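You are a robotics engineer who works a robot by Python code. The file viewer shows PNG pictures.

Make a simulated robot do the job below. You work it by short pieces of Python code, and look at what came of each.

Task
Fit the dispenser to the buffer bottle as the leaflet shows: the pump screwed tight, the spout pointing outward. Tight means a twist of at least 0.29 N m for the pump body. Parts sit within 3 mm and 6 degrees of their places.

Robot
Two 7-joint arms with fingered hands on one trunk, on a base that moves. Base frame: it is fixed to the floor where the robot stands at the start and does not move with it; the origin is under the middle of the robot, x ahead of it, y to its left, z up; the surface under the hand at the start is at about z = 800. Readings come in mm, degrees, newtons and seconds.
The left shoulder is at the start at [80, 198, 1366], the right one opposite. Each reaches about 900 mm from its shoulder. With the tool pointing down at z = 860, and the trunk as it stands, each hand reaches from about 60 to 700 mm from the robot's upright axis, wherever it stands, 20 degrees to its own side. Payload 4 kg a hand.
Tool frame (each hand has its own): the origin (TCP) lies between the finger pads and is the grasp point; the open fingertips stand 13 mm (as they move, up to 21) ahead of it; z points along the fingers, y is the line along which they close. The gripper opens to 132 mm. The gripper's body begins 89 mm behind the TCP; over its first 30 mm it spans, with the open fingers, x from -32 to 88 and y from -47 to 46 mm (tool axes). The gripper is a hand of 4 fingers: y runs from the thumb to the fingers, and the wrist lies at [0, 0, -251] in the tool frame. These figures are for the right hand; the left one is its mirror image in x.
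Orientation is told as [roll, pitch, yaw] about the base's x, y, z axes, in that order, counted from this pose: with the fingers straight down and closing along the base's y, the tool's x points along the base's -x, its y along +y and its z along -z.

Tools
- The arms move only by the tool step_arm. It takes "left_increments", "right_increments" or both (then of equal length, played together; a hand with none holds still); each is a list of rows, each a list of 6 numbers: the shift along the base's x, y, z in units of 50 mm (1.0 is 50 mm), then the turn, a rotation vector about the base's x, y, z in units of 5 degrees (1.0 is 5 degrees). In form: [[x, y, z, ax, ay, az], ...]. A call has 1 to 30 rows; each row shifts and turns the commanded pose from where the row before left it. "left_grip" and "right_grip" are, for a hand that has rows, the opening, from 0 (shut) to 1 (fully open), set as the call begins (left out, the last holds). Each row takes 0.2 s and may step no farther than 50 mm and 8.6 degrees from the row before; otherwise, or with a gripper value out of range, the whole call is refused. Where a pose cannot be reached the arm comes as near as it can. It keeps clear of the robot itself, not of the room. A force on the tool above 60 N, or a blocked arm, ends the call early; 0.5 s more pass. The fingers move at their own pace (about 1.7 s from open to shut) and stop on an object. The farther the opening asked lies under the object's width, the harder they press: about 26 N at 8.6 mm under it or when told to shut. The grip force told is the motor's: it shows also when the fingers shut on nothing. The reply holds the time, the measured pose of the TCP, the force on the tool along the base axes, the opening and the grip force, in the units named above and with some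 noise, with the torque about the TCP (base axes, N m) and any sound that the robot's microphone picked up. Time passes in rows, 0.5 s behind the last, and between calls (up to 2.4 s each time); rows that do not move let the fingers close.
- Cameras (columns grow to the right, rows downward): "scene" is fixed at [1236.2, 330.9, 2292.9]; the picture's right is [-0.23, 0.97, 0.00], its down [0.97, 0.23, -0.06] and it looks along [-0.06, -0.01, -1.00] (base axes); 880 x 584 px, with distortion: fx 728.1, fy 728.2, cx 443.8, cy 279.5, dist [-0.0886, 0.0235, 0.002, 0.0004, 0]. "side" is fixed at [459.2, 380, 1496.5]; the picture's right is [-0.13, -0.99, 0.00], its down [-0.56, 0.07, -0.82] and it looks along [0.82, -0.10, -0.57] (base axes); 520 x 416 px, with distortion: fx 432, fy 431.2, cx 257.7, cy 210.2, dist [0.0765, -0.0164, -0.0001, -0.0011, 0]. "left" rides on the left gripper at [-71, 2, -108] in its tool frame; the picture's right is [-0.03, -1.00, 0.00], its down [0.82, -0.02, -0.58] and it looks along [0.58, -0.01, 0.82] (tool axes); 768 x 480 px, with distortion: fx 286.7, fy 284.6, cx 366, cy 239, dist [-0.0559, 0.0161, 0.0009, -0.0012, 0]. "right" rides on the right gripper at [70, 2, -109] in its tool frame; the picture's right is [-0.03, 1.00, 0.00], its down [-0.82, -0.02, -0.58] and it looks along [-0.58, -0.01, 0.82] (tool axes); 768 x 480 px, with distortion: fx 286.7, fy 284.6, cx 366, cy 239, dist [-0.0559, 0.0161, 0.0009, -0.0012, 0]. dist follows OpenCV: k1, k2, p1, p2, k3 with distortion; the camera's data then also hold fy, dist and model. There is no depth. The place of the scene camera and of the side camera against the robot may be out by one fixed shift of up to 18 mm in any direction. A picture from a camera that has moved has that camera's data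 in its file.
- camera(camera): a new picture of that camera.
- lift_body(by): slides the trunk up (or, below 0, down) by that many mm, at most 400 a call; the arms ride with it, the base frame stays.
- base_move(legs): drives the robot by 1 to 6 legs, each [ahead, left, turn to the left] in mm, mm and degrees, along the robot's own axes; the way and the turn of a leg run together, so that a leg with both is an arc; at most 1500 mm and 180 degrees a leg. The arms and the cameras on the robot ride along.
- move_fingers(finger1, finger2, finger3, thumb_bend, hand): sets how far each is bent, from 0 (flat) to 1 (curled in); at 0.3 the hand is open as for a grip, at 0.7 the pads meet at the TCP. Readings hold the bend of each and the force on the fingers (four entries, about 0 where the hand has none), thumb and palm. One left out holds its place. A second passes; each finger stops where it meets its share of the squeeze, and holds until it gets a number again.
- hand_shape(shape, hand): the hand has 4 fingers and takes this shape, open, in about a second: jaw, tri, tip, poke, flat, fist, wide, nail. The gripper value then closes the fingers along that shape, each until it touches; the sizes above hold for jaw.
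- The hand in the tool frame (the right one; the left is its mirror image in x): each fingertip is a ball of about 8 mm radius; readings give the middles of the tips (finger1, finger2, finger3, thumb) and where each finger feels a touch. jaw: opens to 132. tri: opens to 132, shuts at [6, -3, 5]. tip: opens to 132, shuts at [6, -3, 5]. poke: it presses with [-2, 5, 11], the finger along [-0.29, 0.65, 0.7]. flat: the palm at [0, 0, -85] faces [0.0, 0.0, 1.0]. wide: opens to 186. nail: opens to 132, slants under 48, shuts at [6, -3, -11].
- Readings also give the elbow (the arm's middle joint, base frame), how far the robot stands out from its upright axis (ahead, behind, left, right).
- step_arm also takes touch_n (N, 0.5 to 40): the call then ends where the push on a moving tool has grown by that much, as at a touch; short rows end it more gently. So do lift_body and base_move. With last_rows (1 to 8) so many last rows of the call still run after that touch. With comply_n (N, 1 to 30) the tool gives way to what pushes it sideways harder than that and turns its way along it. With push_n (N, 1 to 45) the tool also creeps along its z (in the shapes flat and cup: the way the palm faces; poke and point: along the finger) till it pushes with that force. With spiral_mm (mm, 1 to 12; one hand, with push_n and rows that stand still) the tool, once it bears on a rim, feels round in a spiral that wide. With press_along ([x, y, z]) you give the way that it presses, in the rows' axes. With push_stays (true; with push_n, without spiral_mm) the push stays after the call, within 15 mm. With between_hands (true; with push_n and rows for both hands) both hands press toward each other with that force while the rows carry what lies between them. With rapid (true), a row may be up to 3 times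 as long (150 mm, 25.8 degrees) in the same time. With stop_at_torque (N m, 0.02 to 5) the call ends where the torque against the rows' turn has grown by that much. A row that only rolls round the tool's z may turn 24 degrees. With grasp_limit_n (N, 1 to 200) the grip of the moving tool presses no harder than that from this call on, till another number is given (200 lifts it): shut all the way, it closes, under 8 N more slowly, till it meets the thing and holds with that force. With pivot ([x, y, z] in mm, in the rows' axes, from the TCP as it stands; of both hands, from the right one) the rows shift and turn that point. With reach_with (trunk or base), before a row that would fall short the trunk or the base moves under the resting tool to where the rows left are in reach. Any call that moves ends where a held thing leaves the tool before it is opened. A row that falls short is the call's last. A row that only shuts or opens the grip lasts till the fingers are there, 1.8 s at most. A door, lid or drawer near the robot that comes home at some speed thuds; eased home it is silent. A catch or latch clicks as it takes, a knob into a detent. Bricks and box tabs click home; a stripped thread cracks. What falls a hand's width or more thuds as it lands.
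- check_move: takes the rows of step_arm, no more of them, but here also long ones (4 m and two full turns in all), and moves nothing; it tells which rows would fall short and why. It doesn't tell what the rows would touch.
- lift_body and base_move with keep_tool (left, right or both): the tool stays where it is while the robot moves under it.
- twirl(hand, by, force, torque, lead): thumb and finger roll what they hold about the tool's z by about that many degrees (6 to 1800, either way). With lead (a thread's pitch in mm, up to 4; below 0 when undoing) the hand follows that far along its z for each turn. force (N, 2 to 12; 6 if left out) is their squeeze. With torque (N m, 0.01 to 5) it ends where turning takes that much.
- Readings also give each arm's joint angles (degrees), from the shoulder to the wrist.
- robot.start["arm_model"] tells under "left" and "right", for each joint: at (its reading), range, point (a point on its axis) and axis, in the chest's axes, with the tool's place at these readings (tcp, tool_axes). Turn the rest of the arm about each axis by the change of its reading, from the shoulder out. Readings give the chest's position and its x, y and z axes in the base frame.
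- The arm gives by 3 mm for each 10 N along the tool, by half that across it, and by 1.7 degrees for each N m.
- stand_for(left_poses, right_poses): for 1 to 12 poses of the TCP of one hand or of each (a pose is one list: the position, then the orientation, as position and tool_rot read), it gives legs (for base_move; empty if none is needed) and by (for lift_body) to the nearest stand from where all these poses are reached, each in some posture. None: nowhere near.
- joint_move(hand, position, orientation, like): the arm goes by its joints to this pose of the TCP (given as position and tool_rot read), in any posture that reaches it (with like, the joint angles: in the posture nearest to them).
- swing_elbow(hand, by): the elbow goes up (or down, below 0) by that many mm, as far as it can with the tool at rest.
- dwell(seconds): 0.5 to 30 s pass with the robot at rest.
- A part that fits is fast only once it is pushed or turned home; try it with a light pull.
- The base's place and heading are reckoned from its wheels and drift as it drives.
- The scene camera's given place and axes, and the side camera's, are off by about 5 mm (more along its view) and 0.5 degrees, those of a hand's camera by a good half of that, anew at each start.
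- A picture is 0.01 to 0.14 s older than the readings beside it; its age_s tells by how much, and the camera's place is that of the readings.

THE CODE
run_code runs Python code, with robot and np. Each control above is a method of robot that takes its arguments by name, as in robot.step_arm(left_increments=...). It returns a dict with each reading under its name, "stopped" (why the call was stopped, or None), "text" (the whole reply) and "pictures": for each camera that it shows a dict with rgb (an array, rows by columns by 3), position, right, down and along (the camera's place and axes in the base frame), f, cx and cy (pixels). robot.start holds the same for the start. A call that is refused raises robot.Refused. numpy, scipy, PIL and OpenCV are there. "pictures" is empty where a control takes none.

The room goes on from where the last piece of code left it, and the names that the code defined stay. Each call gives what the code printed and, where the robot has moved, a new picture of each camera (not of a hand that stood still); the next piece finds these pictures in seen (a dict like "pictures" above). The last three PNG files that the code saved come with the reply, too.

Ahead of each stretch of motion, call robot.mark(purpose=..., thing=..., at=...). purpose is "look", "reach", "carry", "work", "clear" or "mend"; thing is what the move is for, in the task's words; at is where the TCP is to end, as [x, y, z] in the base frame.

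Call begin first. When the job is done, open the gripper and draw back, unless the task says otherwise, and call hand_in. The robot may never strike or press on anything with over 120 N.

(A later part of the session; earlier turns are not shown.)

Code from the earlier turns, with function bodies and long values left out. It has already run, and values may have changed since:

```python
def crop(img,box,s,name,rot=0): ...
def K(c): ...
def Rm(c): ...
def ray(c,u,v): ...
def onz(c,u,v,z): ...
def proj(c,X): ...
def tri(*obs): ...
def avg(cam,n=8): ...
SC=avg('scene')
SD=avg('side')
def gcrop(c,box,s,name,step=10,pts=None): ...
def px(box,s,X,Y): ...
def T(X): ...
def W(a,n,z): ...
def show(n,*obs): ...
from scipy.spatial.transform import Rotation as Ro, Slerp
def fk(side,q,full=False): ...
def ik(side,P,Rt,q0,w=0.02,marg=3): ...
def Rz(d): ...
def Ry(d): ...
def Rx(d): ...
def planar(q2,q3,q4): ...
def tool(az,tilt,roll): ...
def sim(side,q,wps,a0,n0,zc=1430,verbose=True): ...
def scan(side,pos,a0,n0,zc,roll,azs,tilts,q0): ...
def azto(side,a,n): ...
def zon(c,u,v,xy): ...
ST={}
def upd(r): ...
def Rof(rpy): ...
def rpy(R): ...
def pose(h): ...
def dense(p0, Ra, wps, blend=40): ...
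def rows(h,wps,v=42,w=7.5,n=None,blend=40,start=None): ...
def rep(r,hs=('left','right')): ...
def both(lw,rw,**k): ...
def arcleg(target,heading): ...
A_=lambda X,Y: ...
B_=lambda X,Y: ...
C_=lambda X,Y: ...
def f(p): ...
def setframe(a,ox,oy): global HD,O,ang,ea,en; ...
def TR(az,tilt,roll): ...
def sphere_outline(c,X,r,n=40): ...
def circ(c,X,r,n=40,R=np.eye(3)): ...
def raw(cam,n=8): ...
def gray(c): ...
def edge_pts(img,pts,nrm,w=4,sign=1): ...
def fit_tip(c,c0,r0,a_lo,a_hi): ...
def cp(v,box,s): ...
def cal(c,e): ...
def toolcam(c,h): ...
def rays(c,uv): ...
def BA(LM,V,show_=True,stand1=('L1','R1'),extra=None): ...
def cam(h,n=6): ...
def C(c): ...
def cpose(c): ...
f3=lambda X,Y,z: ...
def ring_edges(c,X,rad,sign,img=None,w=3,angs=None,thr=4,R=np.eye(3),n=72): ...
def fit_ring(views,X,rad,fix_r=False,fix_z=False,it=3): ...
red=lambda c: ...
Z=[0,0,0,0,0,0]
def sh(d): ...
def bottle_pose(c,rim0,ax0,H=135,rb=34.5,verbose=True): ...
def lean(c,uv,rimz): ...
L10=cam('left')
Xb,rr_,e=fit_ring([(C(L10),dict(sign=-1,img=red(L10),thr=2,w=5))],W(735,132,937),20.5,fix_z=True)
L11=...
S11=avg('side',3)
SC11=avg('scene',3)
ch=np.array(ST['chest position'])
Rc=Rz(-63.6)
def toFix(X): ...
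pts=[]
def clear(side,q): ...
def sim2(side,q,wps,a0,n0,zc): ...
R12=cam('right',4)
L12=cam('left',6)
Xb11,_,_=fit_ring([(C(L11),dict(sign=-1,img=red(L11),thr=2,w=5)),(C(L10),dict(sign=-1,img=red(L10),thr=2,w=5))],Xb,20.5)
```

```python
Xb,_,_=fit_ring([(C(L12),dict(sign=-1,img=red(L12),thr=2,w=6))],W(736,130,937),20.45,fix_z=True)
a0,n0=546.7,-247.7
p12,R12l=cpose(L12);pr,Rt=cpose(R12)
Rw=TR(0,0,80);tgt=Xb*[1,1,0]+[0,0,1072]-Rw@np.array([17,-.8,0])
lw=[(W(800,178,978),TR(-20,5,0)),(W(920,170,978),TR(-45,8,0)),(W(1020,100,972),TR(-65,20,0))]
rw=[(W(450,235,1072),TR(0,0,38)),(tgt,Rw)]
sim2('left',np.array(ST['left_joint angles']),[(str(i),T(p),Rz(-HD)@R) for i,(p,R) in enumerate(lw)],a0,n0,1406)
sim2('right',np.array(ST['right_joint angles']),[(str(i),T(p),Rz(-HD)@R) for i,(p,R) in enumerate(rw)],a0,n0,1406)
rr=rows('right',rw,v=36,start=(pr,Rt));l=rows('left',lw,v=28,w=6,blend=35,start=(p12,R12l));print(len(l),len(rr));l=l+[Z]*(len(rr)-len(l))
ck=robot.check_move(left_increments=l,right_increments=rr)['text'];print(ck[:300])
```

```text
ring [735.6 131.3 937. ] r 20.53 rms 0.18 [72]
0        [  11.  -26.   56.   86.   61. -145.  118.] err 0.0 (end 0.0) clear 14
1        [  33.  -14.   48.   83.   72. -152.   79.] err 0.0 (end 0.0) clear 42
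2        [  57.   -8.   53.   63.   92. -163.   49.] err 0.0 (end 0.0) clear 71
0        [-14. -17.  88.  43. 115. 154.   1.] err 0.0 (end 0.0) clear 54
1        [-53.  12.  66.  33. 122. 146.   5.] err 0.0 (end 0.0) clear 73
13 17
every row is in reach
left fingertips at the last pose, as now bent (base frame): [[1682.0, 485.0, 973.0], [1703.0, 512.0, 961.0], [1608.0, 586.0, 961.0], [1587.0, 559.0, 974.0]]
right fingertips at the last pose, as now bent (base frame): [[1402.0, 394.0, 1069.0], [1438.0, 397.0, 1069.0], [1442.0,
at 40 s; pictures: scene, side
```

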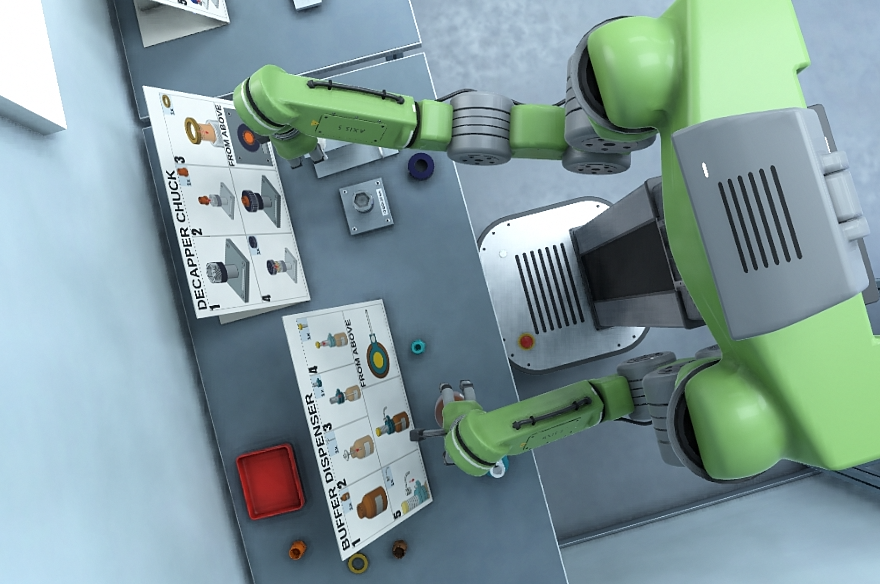

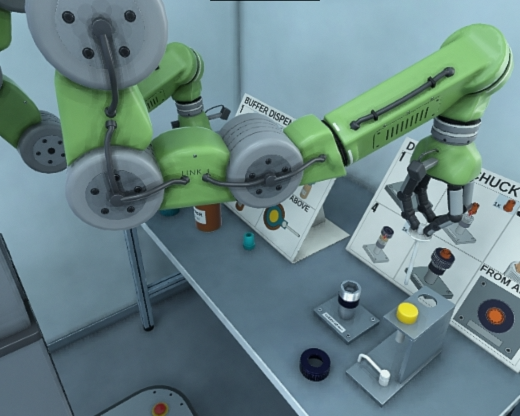

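```python
lw=[(W(745,205,984),TR(-12,5,0)),(W(840,215,984),TR(-28,5,0)),(W(940,170,980),TR(-48,9,0)),(W(1020,100,972),TR(-65,20,0))]
sim2('left',np.array(ST['left_joint angles']),[(str(i),T(p),Rz(-HD)@R) for i,(p,R) in enumerate(lw)],a0,n0,1406)
l=rows('left',lw,v=32,w=6,blend=30,start=(p12,R12l));print(len(l),len(rr));l=l+[Z]*(len(rr)-len(l))
ck=robot.check_move(left_increments=l,right_increments=rr)['text'];print(ck[:30])
if ck.startswith('every row'):
    robot.mark(purpose='carry',thing='dip tube',at=tgt.round().tolist())
    r=rep(robot.step_arm(left_increments=l,right_increments=rr))
    R13=cam('right',8);L13=cam('left',8);print(T(cpose(R13)[0]),T(tgt),T(cpose(L13)[0]))
    gcrop(R13,(290,50,440,230),6,'a.png')
```

```text
0        [   1.  -23.   59.   80.   58. -143.  134.] err 0.0 (end 0.0) clear 24
1        [  16.  -15.   52.   78.   63. -147.  107.] err 0.0 (end 0.0) clear 42
2        [  36.  -11.   47.   80.   74. -153.   75.] err 0.0 (end 0.0) clear 72
3        [  57.   -8.   53.   63.   92. -163.   49.] err 0.0 (end 0.0) clear 76
13 17
every row is in reach
left fin
t 44.4 stopped: None
left [1647.6, 539.2, 971.9] [0.0, -20.1, -128.2] F [-0.6, -0.4, 0.8] M [0.05, -0.01, 0.04] gap 104.3 gf 0.0 q [57.3, -9.5, 53.4, 60.8, 82.2, -152.1, 37.9]
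right [1424.2, 390.3, 1073.9] [0.0, -0.2, 16.4] F [-0.5, 0.0, 0.1] M [0.02, 0.0, 0.0] gap 5.7 gf 5.4 q [-53.6, 10.8, 63.3, 36.8, 123.3, 143.6, 7.0]
left joints allow a turn about the tool's z of: [220.0, -160.0] | right joints allow a turn about the tool's z of: [180.0, -190.0] | trunk travel left (down, up): [-824.0, 16.0] | robot x, y, heading: [1069.3, 631.5, -63.5] | chest position: [1073.0, 634.8, 1427.3] | stops so far: 1
[ 756.2  132.  1075.4] [ 752.5  133.5 1072. ] [1023.1   98.3  971.3]
at 44 s; pictures: scene, right, left, side, a.png
```

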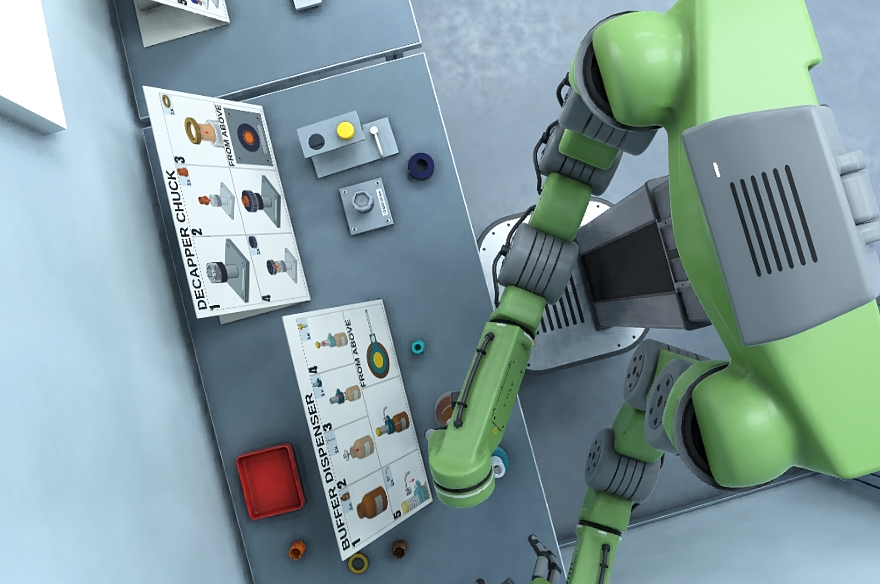

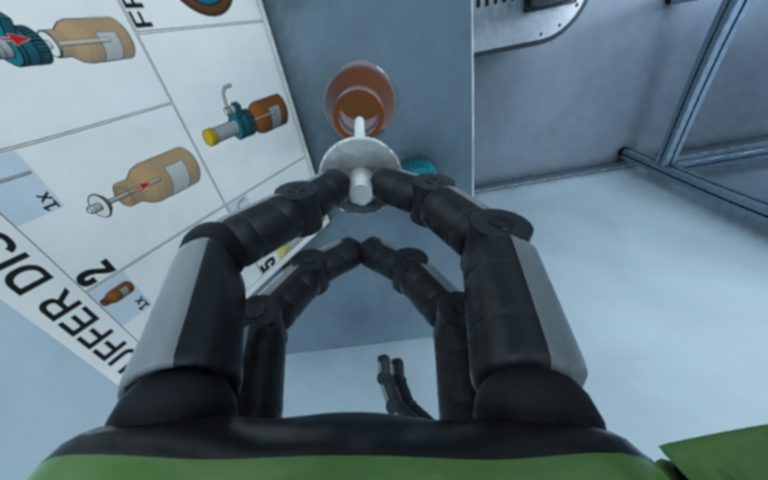

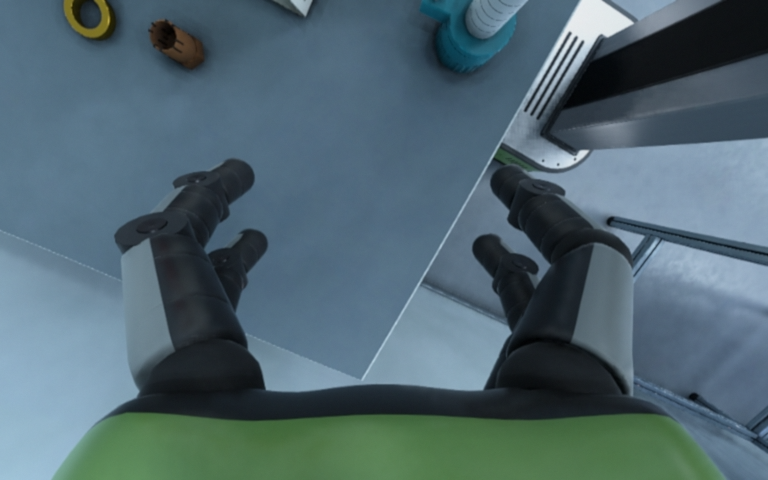

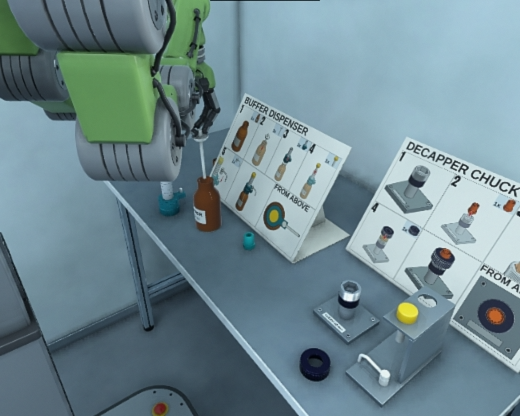

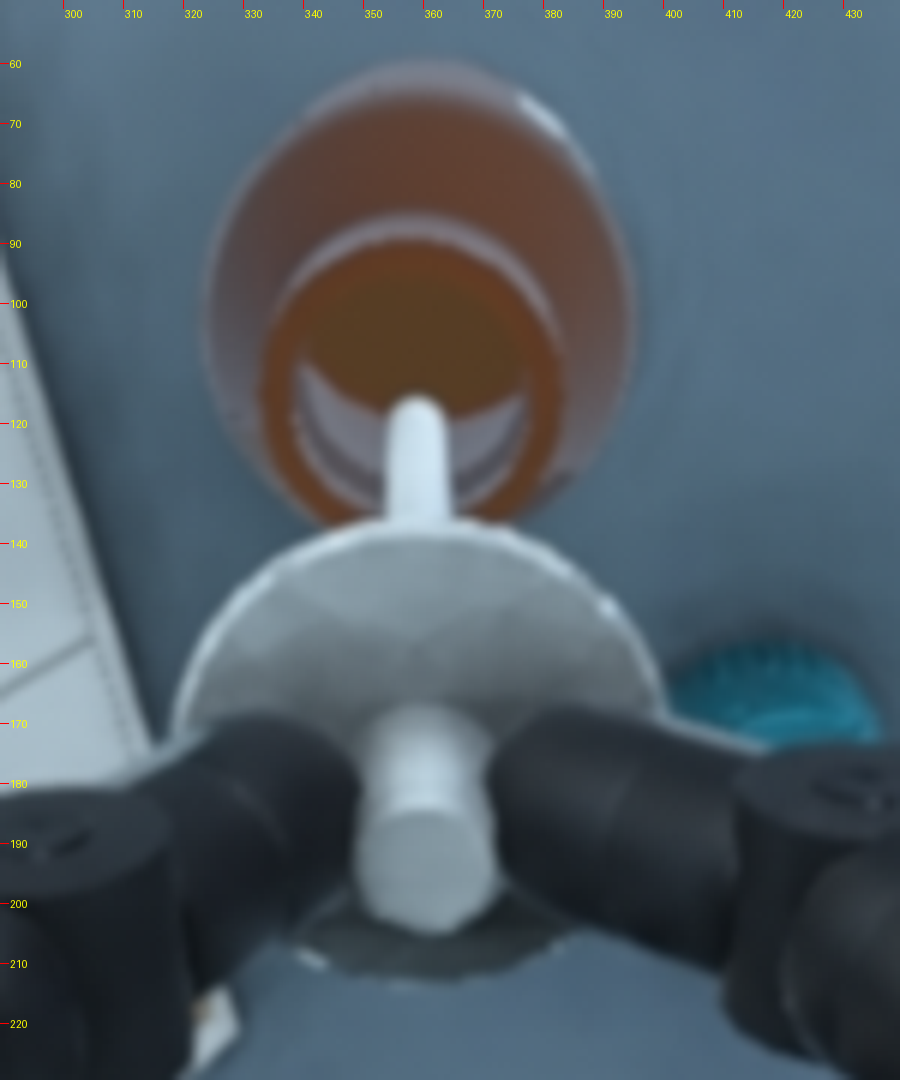

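```python
print([(k,v) for k,v in r.items() if 'touch' in k or 'finger forces' in k])
p,R=cpose(R13)
Xb13,_,e=fit_ring([(C(R13),dict(sign=-1,img=red(R13),thr=2,w=5,angs=[(-40,220)]))],Xb,20.5,fix_z=True)
Xd,_,e2=fit_ring([(C(R13),dict(sign=-1,angs=[(10,75),(105,170),(245,295)],w=3))],p+R@np.array([17,-.8,18]),19.6,fix_r=True)
print('disc tool',R.T@(Xd-p),'tip tool',R.T@(onz(C(R13),359,118.5,p[2]-120)-p),'bottle tool',R.T@(Xb13-p),'by left',R.T@(Xb-p))
S13=avg('side',4);gcrop(S13,(170,120,250,240),8,'b.png')
gcrop(R13,(290,50,440,230),6,'a.png',pts=np.vstack(e+e2))
```

```text
[('left_finger forces', [0.0, 0.0, 0.0, 0.0, 0.0, 0.0]), ('right_finger forces', [4.9, 0.0, 0.1, 0.0, 5.0, 0.0]), ('right_touch', [[17.1, 5.2, 4.4], None, None, [17.1, -6.0, 4.9]])]
ring [737.1 133.6 937. ] r 20.49 rms 0.16 [51]
ring [ 739.8  129.8 1059. ] r 19.60 rms 0.22 [27]
disc tool [16.6 -0.8 16.3] tip tool [ 21.5  -3.5 120. ] bottle tool [ 18.8  -4.9 138.3] by left [ 20.6  -2.8 138.3]
at 44 s; pictures: b.png, a.png
```

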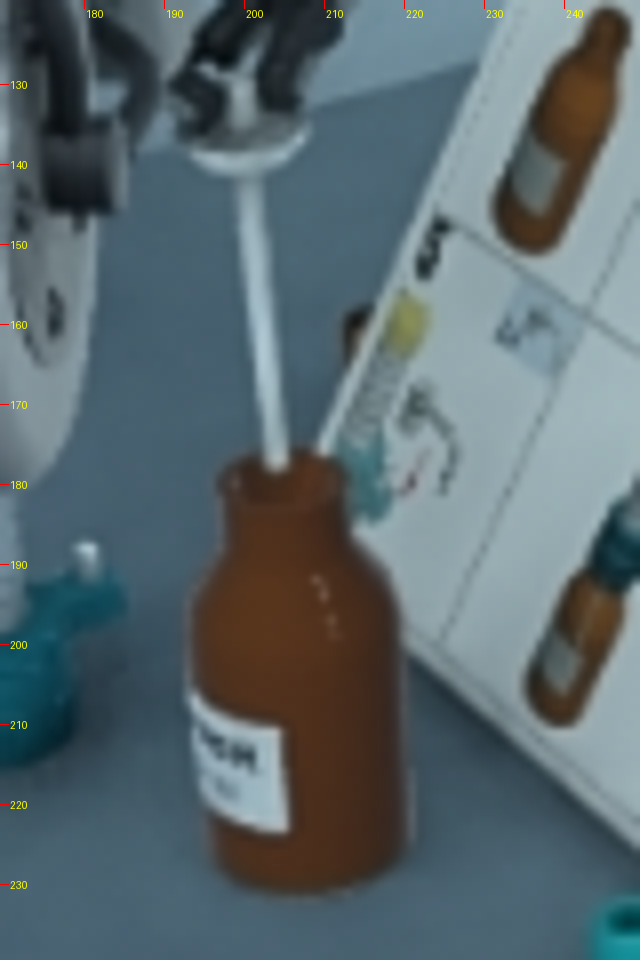

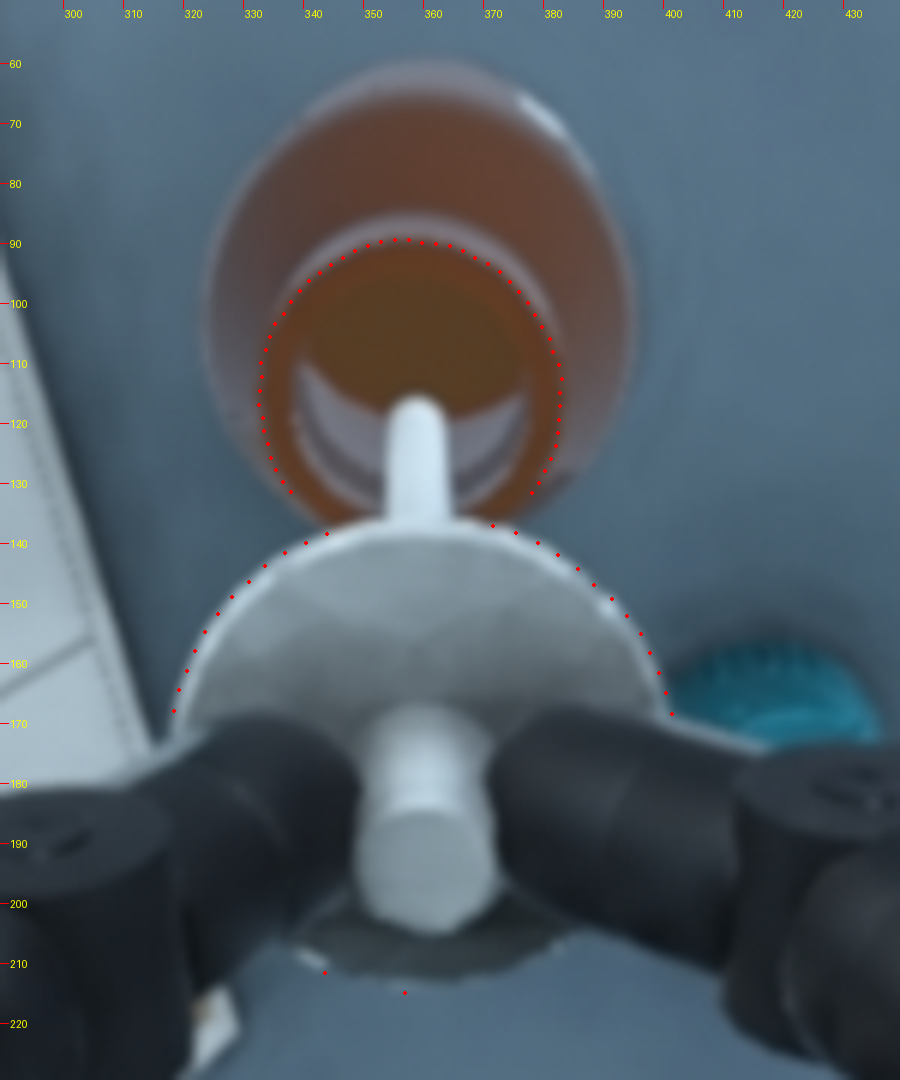

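```python
disc_t=np.array([16.6,-.8,17.]);Rw=TR(0,0,80)
tg=Xb13*[1,1,0]+[0,0,980]-Rw@(disc_t*[1,1,0])
robot.mark(purpose='carry',thing='dip tube',at=(tg-[0,0,22]).round().tolist())
r=rep(robot.step_arm(right_increments=rows('right',[(tg,Rw)],v=24,start=(p,R))),('right',))
R14=cam('right',8);p,R=cpose(R14);print(T(p),T(tg))
Xb14,_,e=fit_ring([(C(R14),dict(sign=-1,img=red(R14),thr=2,w=4,angs=[(25,155)]))],Xb13,20.5,fix_z=True,fix_r=True)
Xd,_,e2=fit_ring([(C(R14),dict(sign=-1,angs=[(10,170),(245,295)],w=3))],p+R@disc_t,19.6,fix_r=True)
print('disc tool',R.T@(Xd-p),'bottle tool',R.T@(Xb14-p))
gcrop(R14,(290,80,440,230),6,'a.png',pts=np.vstack(e+e2))
S14=avg('side',4);gcrop(S14,(175,140,240,205),14,'b.png')
```

```text
t 45.9 stopped: None
right [1423.4, 384.1, 978.0] [0.1, 0.2, 16.9] F [-0.1, -0.3, -0.2] M [-0.01, 0.01, 0.02] gap 5.9 gf 5.4 q [-53.0, 11.8, 46.3, 43.4, 134.9, 126.9, 17.5]
right joints allow a turn about the tool's z of: [160.0, -200.0] | trunk travel left (down, up): [-838.0, 2.0] | robot x, y, heading: [1069.3, 631.5, -63.5] | chest position: [1072.9, 634.7, 1427.3] | stops so far: 1
[751.4 136.  977.8] [753.6 135.7 980. ]
ring [736.6 133.2 937. ] r 20.50 rms 0.20 [25]
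ring [735.  134.  961.8] r 19.60 rms 0.25 [31]
disc tool [16.5 -0.9 16. ] bottle tool [14.9  0.1 40.8]
at 46 s; pictures: scene, right, side, a.png, b.png
```

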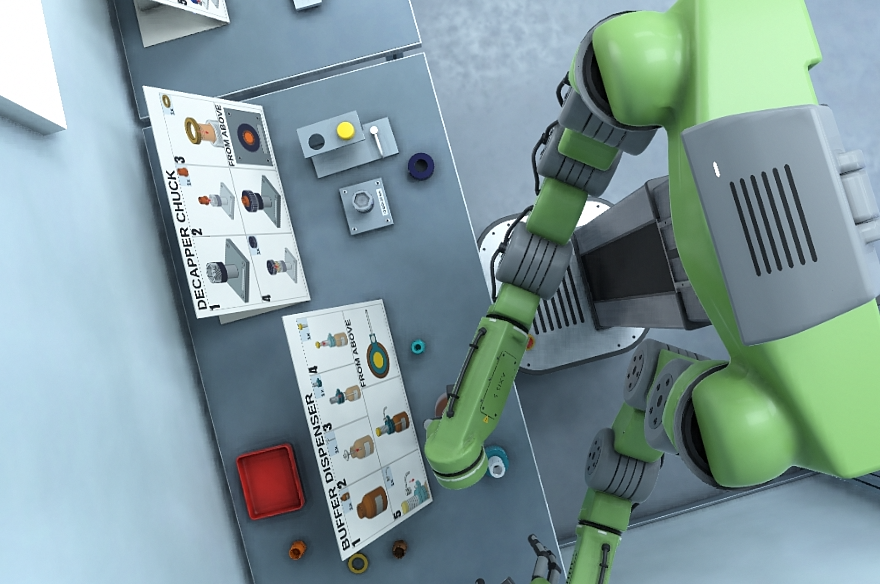

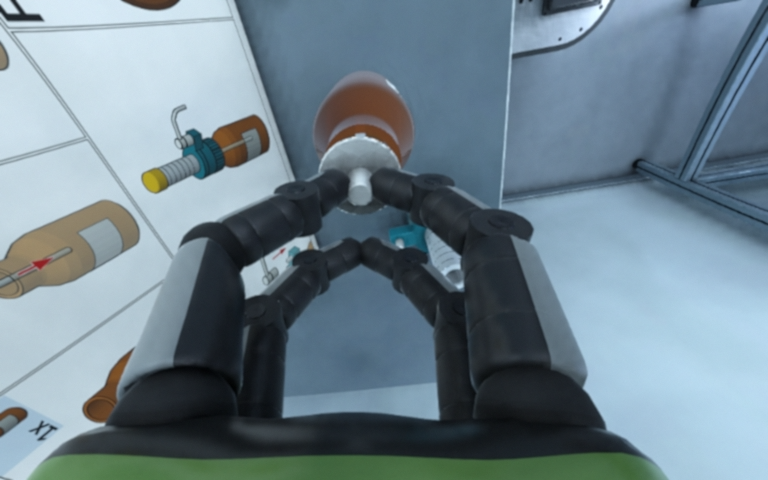

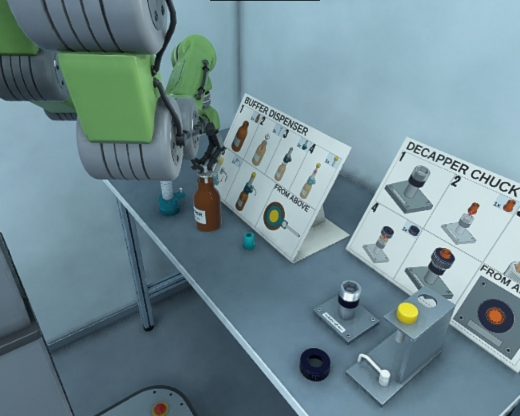

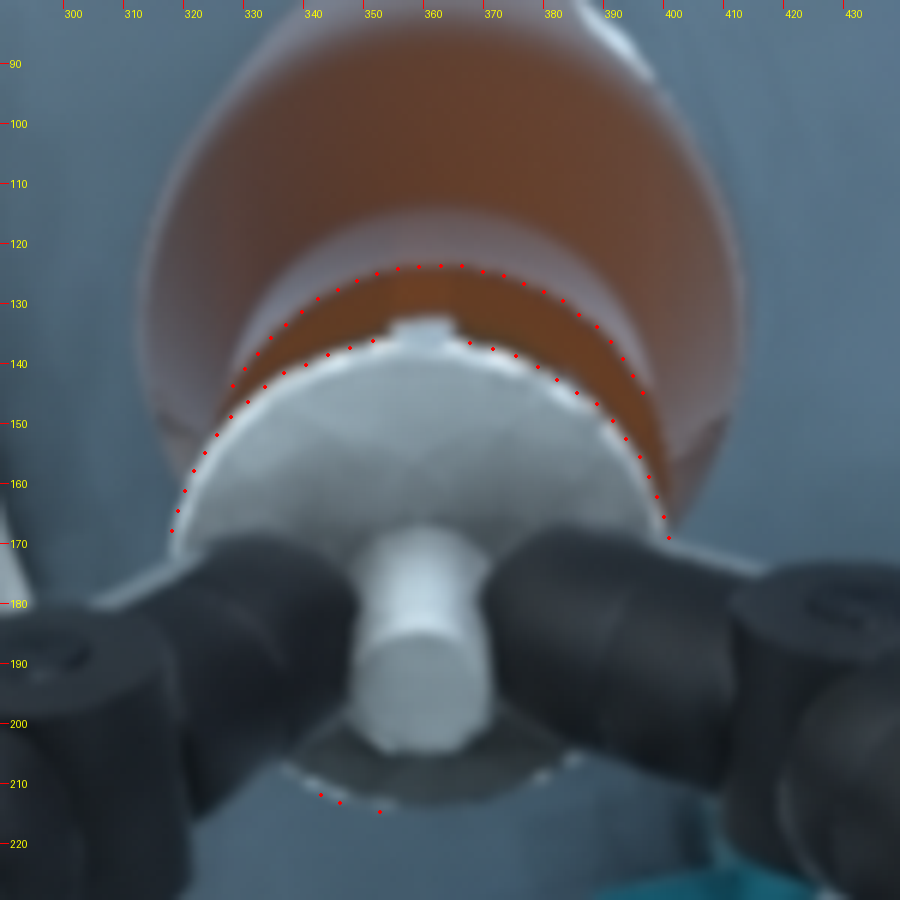

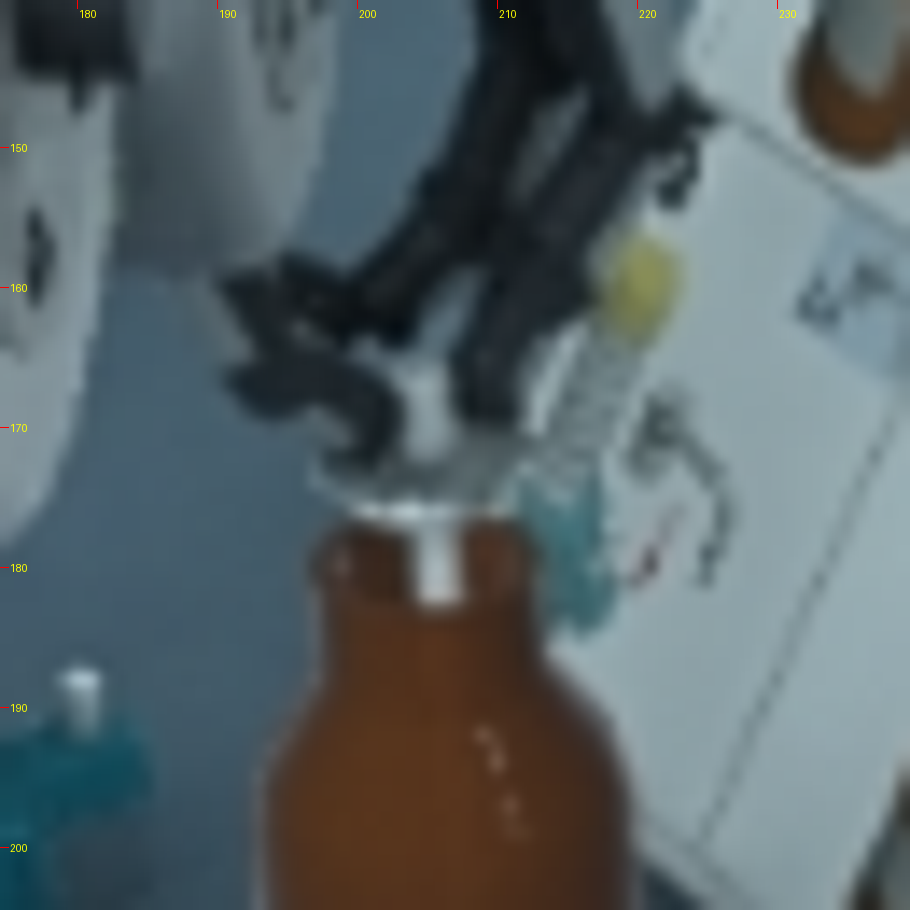

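```python
d=(Xb14-Xd)*[1,1,0]
r=rep(robot.step_arm(right_increments=[sh(d+[0,0,-8]),sh([0,0,-8])]+[sh([0,0,-1.5])]*8,touch_n=2.5),('right',))
R15=cam('right',8);p,R=cpose(R15);print(T(p))
Xd,_,e2=fit_ring([(C(R15),dict(sign=-1,angs=[(10,170),(245,295)],w=3))],p+R@disc_t,19.6,fix_r=True)
print('disc tool',R.T@(Xd-p),'bottle tool',R.T@(Xb14-p))
gcrop(R15,(290,80,440,230),6,'a.png',pts=circ(C(R15),Xb14,20.5))
```

```text
t 48.2 stopped: stopped in row 8 (right hand): the force on the tool changed by as much as was asked; the commanded pose now lies on the row's line, as far along as the tool got
right [1423.7, 384.8, 957.6] [0.1, 0.2, 16.9] F [-0.6, 0.0, 1.0] M [0.01, -0.04, -0.02] gap 5.8 gf 8.0 q [-53.2, 12.5, 42.8, 43.7, 137.3, 123.0, 20.1]
right joints allow a turn about the tool's z of: [160.0, -200.0] | trunk travel left (down, up): [-838.0, 2.0] | robot x, y, heading: [1069.3, 631.5, -63.6] | chest position: [1073.1, 634.6, 1427.2] | stops so far: 1 | stopped in row 8 (right hand): the force on the tool changed by as much as was asked; the commanded pose now lies on the row's line, as far along as the tool got
[753.4 134.7 958.2]
ring [737.  132.6 943. ] r 19.60 rms 0.28 [35]
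disc tool [16.5 -0.7 15.3] bottle tool [16.7 -1.4 21.3]
at 48 s; pictures: scene, right, side, a.png
```

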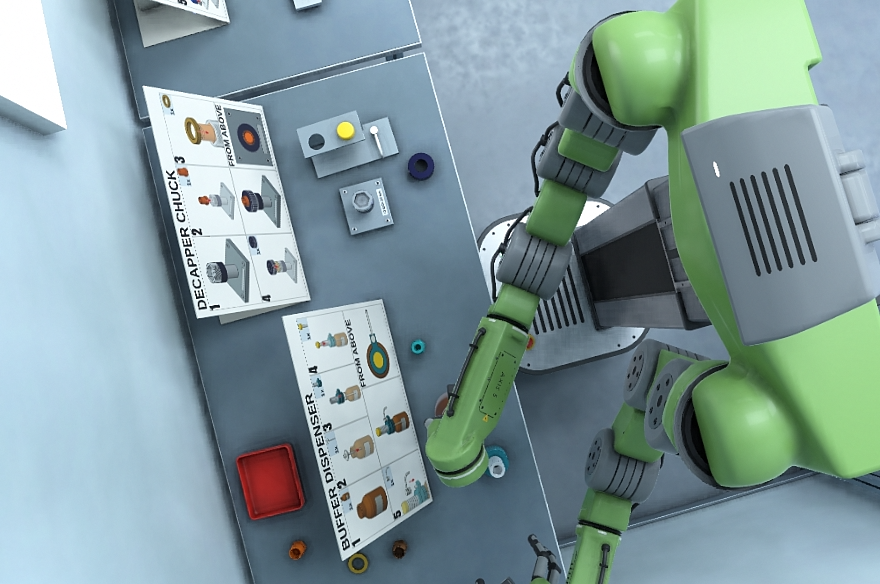

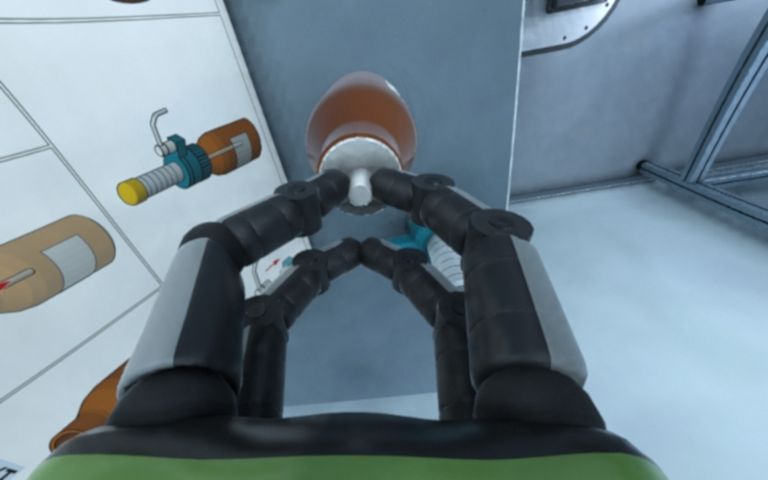

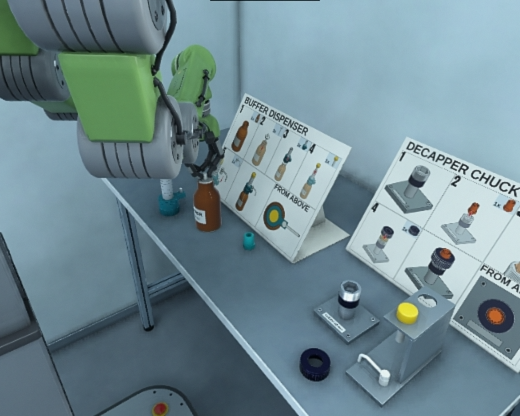

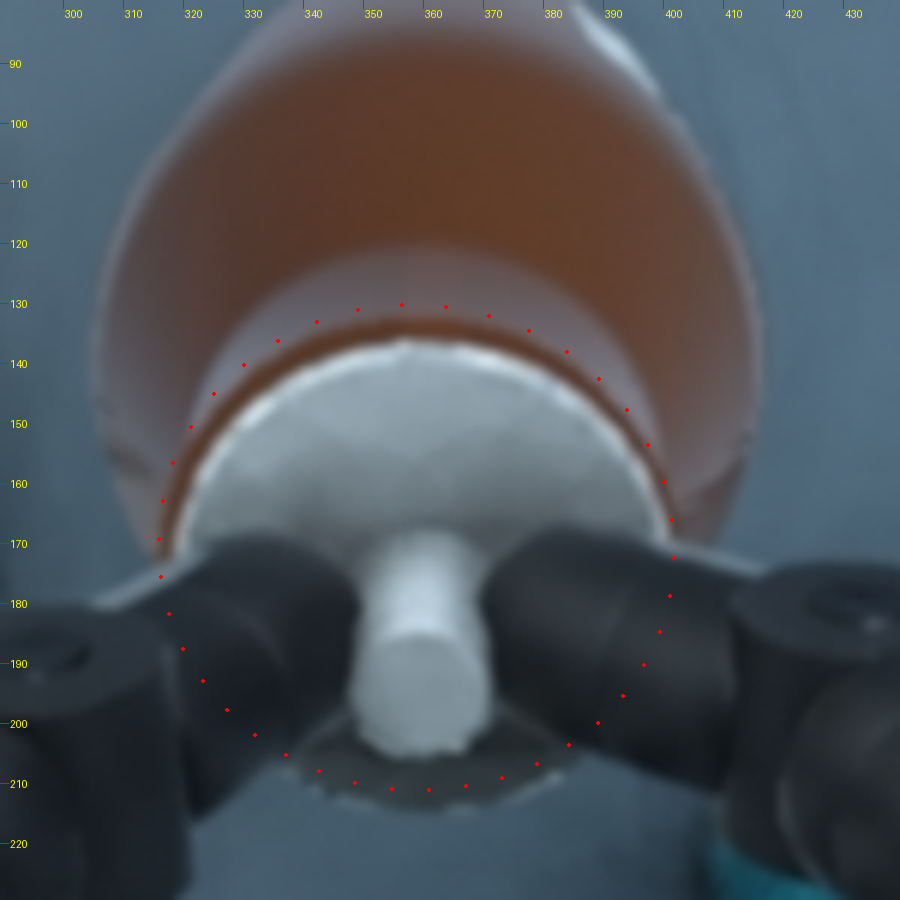

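```python
robot.mark(purpose='clear',thing='dip tube',at=(p+[0,0,30]).round().tolist())
r=rep(robot.step_arm(right_increments=[Z,Z,Z,sh([0,0,10]),sh([0,0,20])],right_grip=0.4,grasp_limit_n=200),('right',))
R16=cam('right',8);p,R=cpose(R16)
Xd,rd_,e2=fit_ring([(C(R16),dict(sign=-1,w=4))],Xb14*[1,1,0]+[0,0,943],19.6,fix_r=True)
gcrop(R16,(290,80,440,230),6,'a.png')
robot.mark(purpose='reach',thing='pump body',at=W(857.5,77,955).round().tolist())
r=upd(robot.hand_shape(shape='jaw',hand='right'))
Rp=TR(0,0,170)
rr=rows('right',[(W(830,85,990),TR(0,0,150)),(W(857.5,77,955),Rp)],v=36,w=8.2,blend=25,start=(p,R));print(len(rr))
ck=robot.check_move(right_increments=rr)['text'];print(ck[:200])
if ck.startswith('every row'):
    r=rep(robot.step_arm(right_increments=rr,right_grip=0.42),('right',))
    R17=cam('right',8);print(T(cpose(R17)[0]))
    gcrop(R17,(280,40,460,240),5,'b.png')
```

```text
t 51.4 stopped: None
right [1422.6, 386.0, 987.2] [0.1, 0.1, 16.9] F [0.2, -0.4, 0.7] M [-0.01, -0.01, -0.02] gap 53.2 gf 0.0 q [-53.1, 11.1, 47.9, 43.9, 133.5, 129.2, 16.1]
right joints allow a turn about the tool's z of: [160.0, -200.0] | trunk travel left (down, up): [-838.0, 2.0] | robot x, y, heading: [1069.3, 631.5, -63.5] | chest position: [1073.0, 634.7, 1427.3] | stops so far: 1
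ring [736.4 132.6 941.8] r 19.60 rms 0.20 [72]
12
every row is in reach
right fingertips at the last pose, as now bent (base frame): [[1427.0, 447.0, 949.0], [1417.0, 482.0, 949.0], [1557.0, 523.0, 950.0], [1570.0, 489.0, 950.0]]
t 55.3 stopped: None
right [1491.3, 486.3, 955.2] [0.0, -0.2, 106.3] F [0.6, -0.4, -0.3] M [-0.01, 0.05, -0.02] gap 55.3 gf 0.1 q [-64.4, 32.2, 32.7, 24.4, 145.4, 108.5, -50.2]
right joints allow a turn about the tool's z of: [220.0, -120.0] | trunk travel left (down, up): [-838.0, 2.0] | robot x, y, heading: [1069.3, 631.5, -63.6] | chest position: [1073.5, 635.3, 1427.3] | stops so far: 1
[860.2  74.8 955.7]
at 55 s; pictures: scene, right, side, a.png, b.png
```

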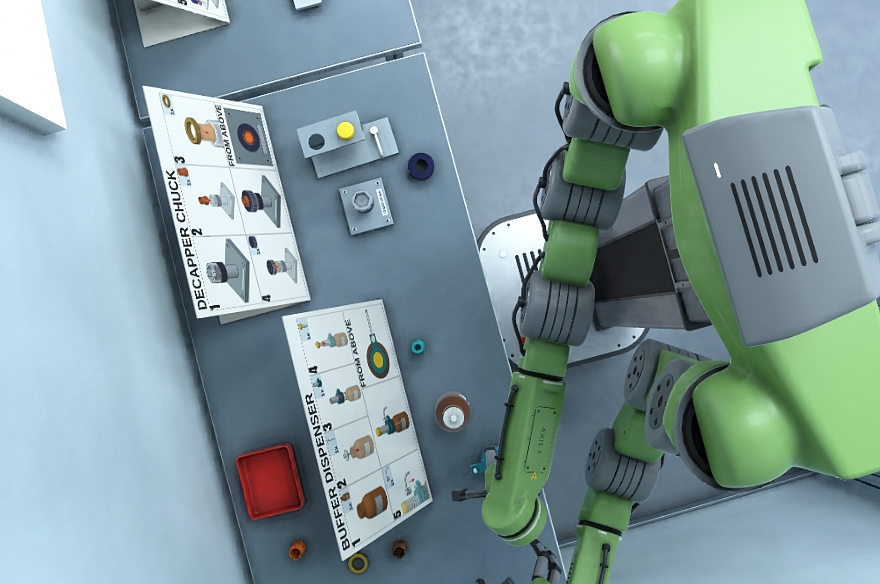

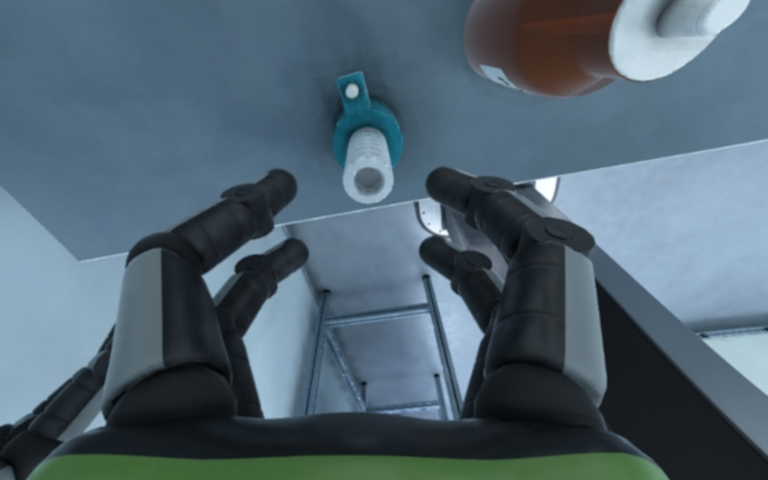

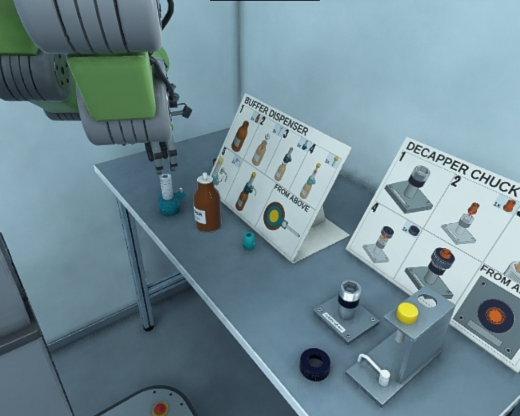

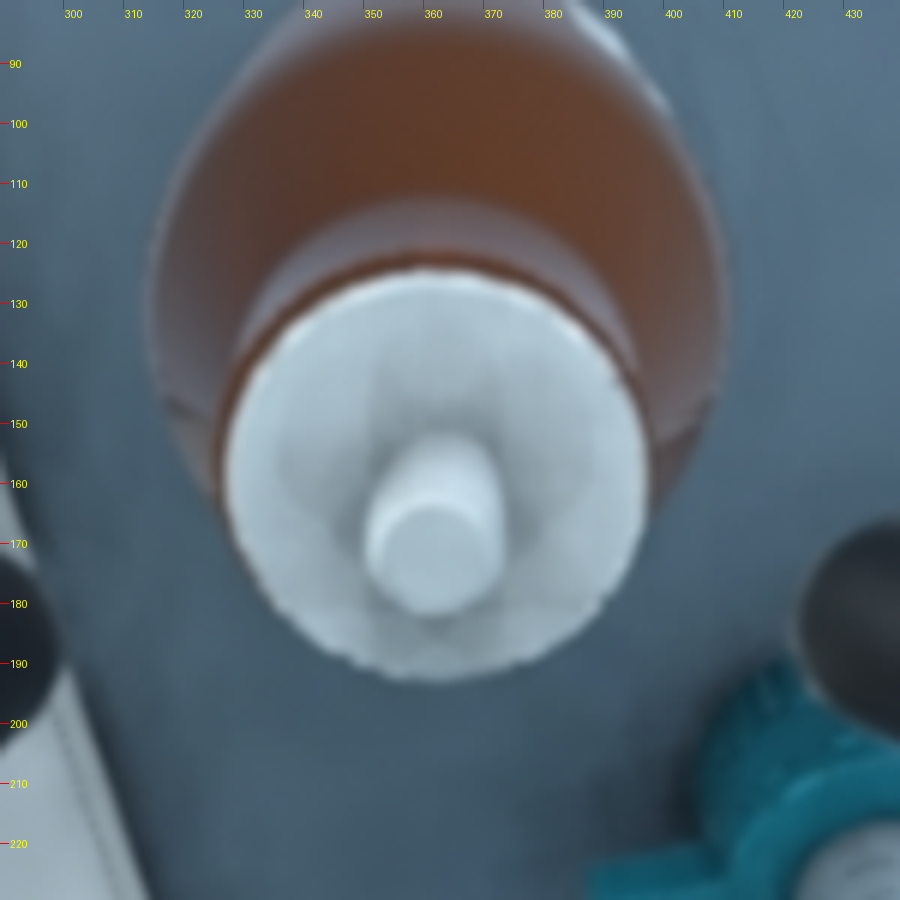

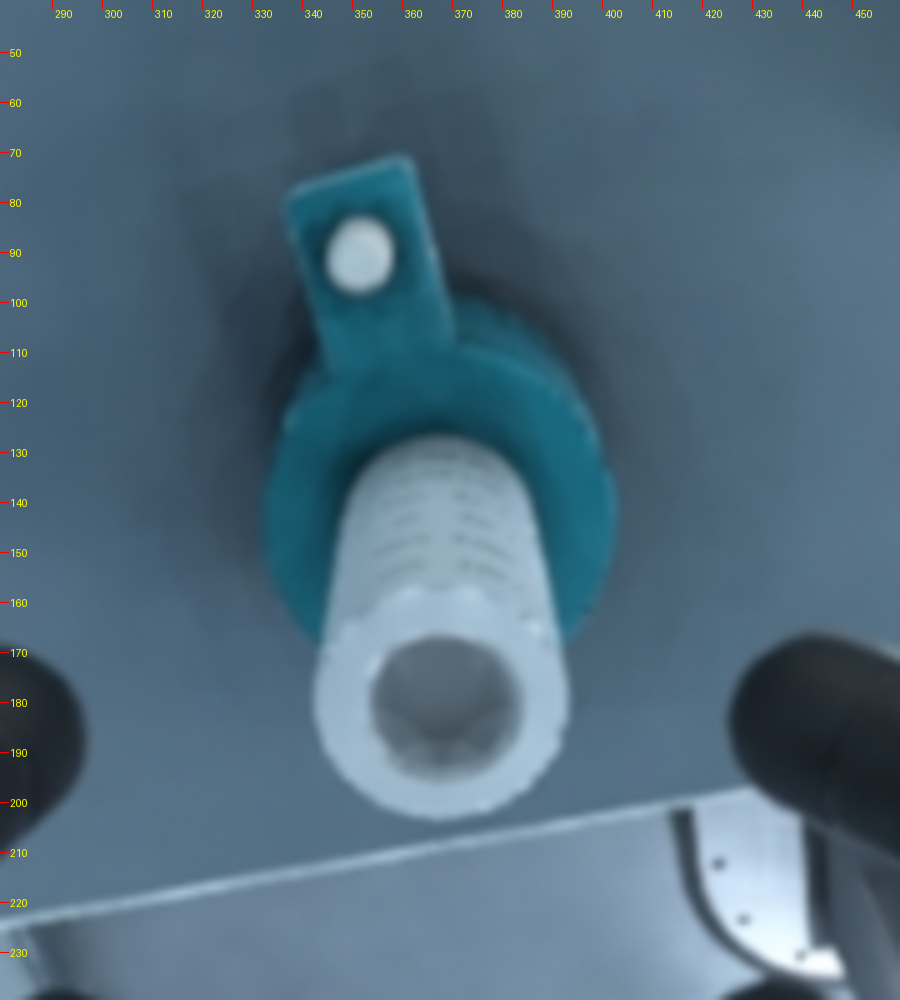

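```python
Xtube=Xd.copy();c=C(R17);p,R=cpose(R17)
for z in (908,911,914):
    Xp,rad,e=fit_ring([(c,dict(sign=1,w=4))],onz(c,*px((280,40),5,446,708),z),8.6,fix_z=True)
    Xo,rad,e2=fit_ring([(c,dict(sign=-1,w=3,angs=[(170,370)]))],Xp,14.6,fix_z=True)
for z in (843,846,849):
    Xq,rad,e3=fit_ring([(c,dict(sign=-1,w=4,angs=[(30,150)]))],Xp*[1,1,0]+[0,0,z],14.6,fix_z=True,fix_r=True)
    Xc,rad,e4=fit_ring([(c,dict(sign=0,w=3,angs=[(-40,20),(160,220)],img=red(R17),thr=2))],Xp*[1,1,0]+[0,0,z],27.5,fix_z=True)
print('peg',T(onz(c,*px((280,40),5,360,256),857)),np.linalg.norm(onz(c,*px((280,40),5,327,256),857)-onz(c,*px((280,40),5,394,256),857)))
show('bore L1..',(c,*px((280,40),5,446,708)),(C(R14),453.5,278))
gcrop(R14,(380,200,480,300),8,'a.png')
```

```text
ring [856.9  75.2 908. ] r 9.04 rms 0.72 [72]
ring [857.5  75.6 908. ] r 14.80 rms 0.15 [41]
ring [856.7  76.5 911. ] r 8.86 rms 0.72 [72]
ring [857.2  76.9 911. ] r 14.51 rms 0.15 [41]
ring [856.4  77.8 914. ] r 8.68 rms 0.72 [72]
ring [856.9  78.2 914. ] r 14.23 rms 0.14 [41]
ring [857.6  76.2 843. ] r 14.60 rms 0.10 [23]
ring [857.5  76.6 843. ] r 27.06 rms 0.14 [24]
ring [857.4  76.9 846. ] r 14.60 rms 0.08 [23]
ring [857.3  77.5 846. ] r 26.69 rms 0.14 [24]
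ring [857.3  77.6 849. ] r 14.60 rms 0.07 [23]
ring [857.1  78.5 849. ] r 26.32 rms 0.15 [24]
peg [859.6 118.6 857. ] 8.756204911511965
bore L1.. [1491.4  481.9  912.5] [1.6, 1.6] table [856.2  79.2 912.5]
at 55 s; pictures: a.png
```

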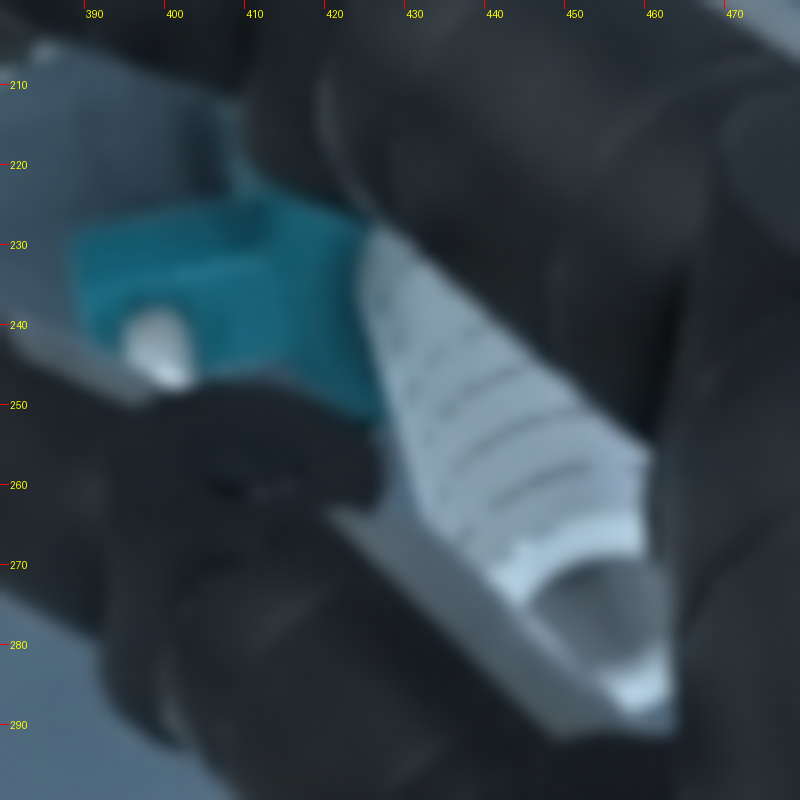

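```python
Xp=W(857.3,77.0,911.5);g=Xp*[1,1,0]+[0,0,887]
rr=rows('right',[(g+[0,0,35],Rp),(g,None)],v=24,blend=15,start=(p,R))
ck=robot.check_move(right_increments=rr)['text'];print(ck[:200])
if ck.startswith('every row'):
    robot.mark(purpose='reach',thing='pump body',at=g.round().tolist())
    r=rep(robot.step_arm(right_increments=rr),('right',))
    R18=cam('right',8);p,R=cpose(R18);print(T(p))
    Xo,rad,e2=fit_ring([(C(R18),dict(sign=-1,w=4,angs=[(170,370)])),(C(R17),dict(sign=-1,w=3,angs=[(170,370)]))],Xp,14.5)
    print('top in tool',R.T@(Xo-p));gcrop(R18,(270,60,460,320),4,'a.png',pts=e2[0])
```

```text
every row is in reach
right fingertips at the last pose, as now bent (base frame): [[1463.0, 454.0, 881.0], [1451.0, 489.0, 881.0], [1520.0, 509.0, 881.0], [1531.0, 475.0, 881.0]]
t 56.4 stopped: None
right [1491.1, 483.4, 886.6] [0.1, 0.1, 106.8] F [-0.1, 1.2, 0.5] M [0.01, -0.02, 0.02] gap 55.6 gf 0.1 q [-64.3, 40.5, 15.9, 21.7, 152.0, 93.1, -43.8]
right joints allow a turn about the tool's z of: [210.0, -130.0] | trunk travel left (down, up): [-838.0, 2.0] | robot x, y, heading: [1069.3, 631.5, -63.6] | chest position: [1073.4, 636.0, 1428.0] | stops so far: 1
[856.4  77.5 886.2]
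ring [856.4  76.  908.6] r 15.08 rms 1.16 [38, 41]
top in tool [ -1.4   0.3 -22.4]
at 56 s; pictures: scene, right, side, a.png
```

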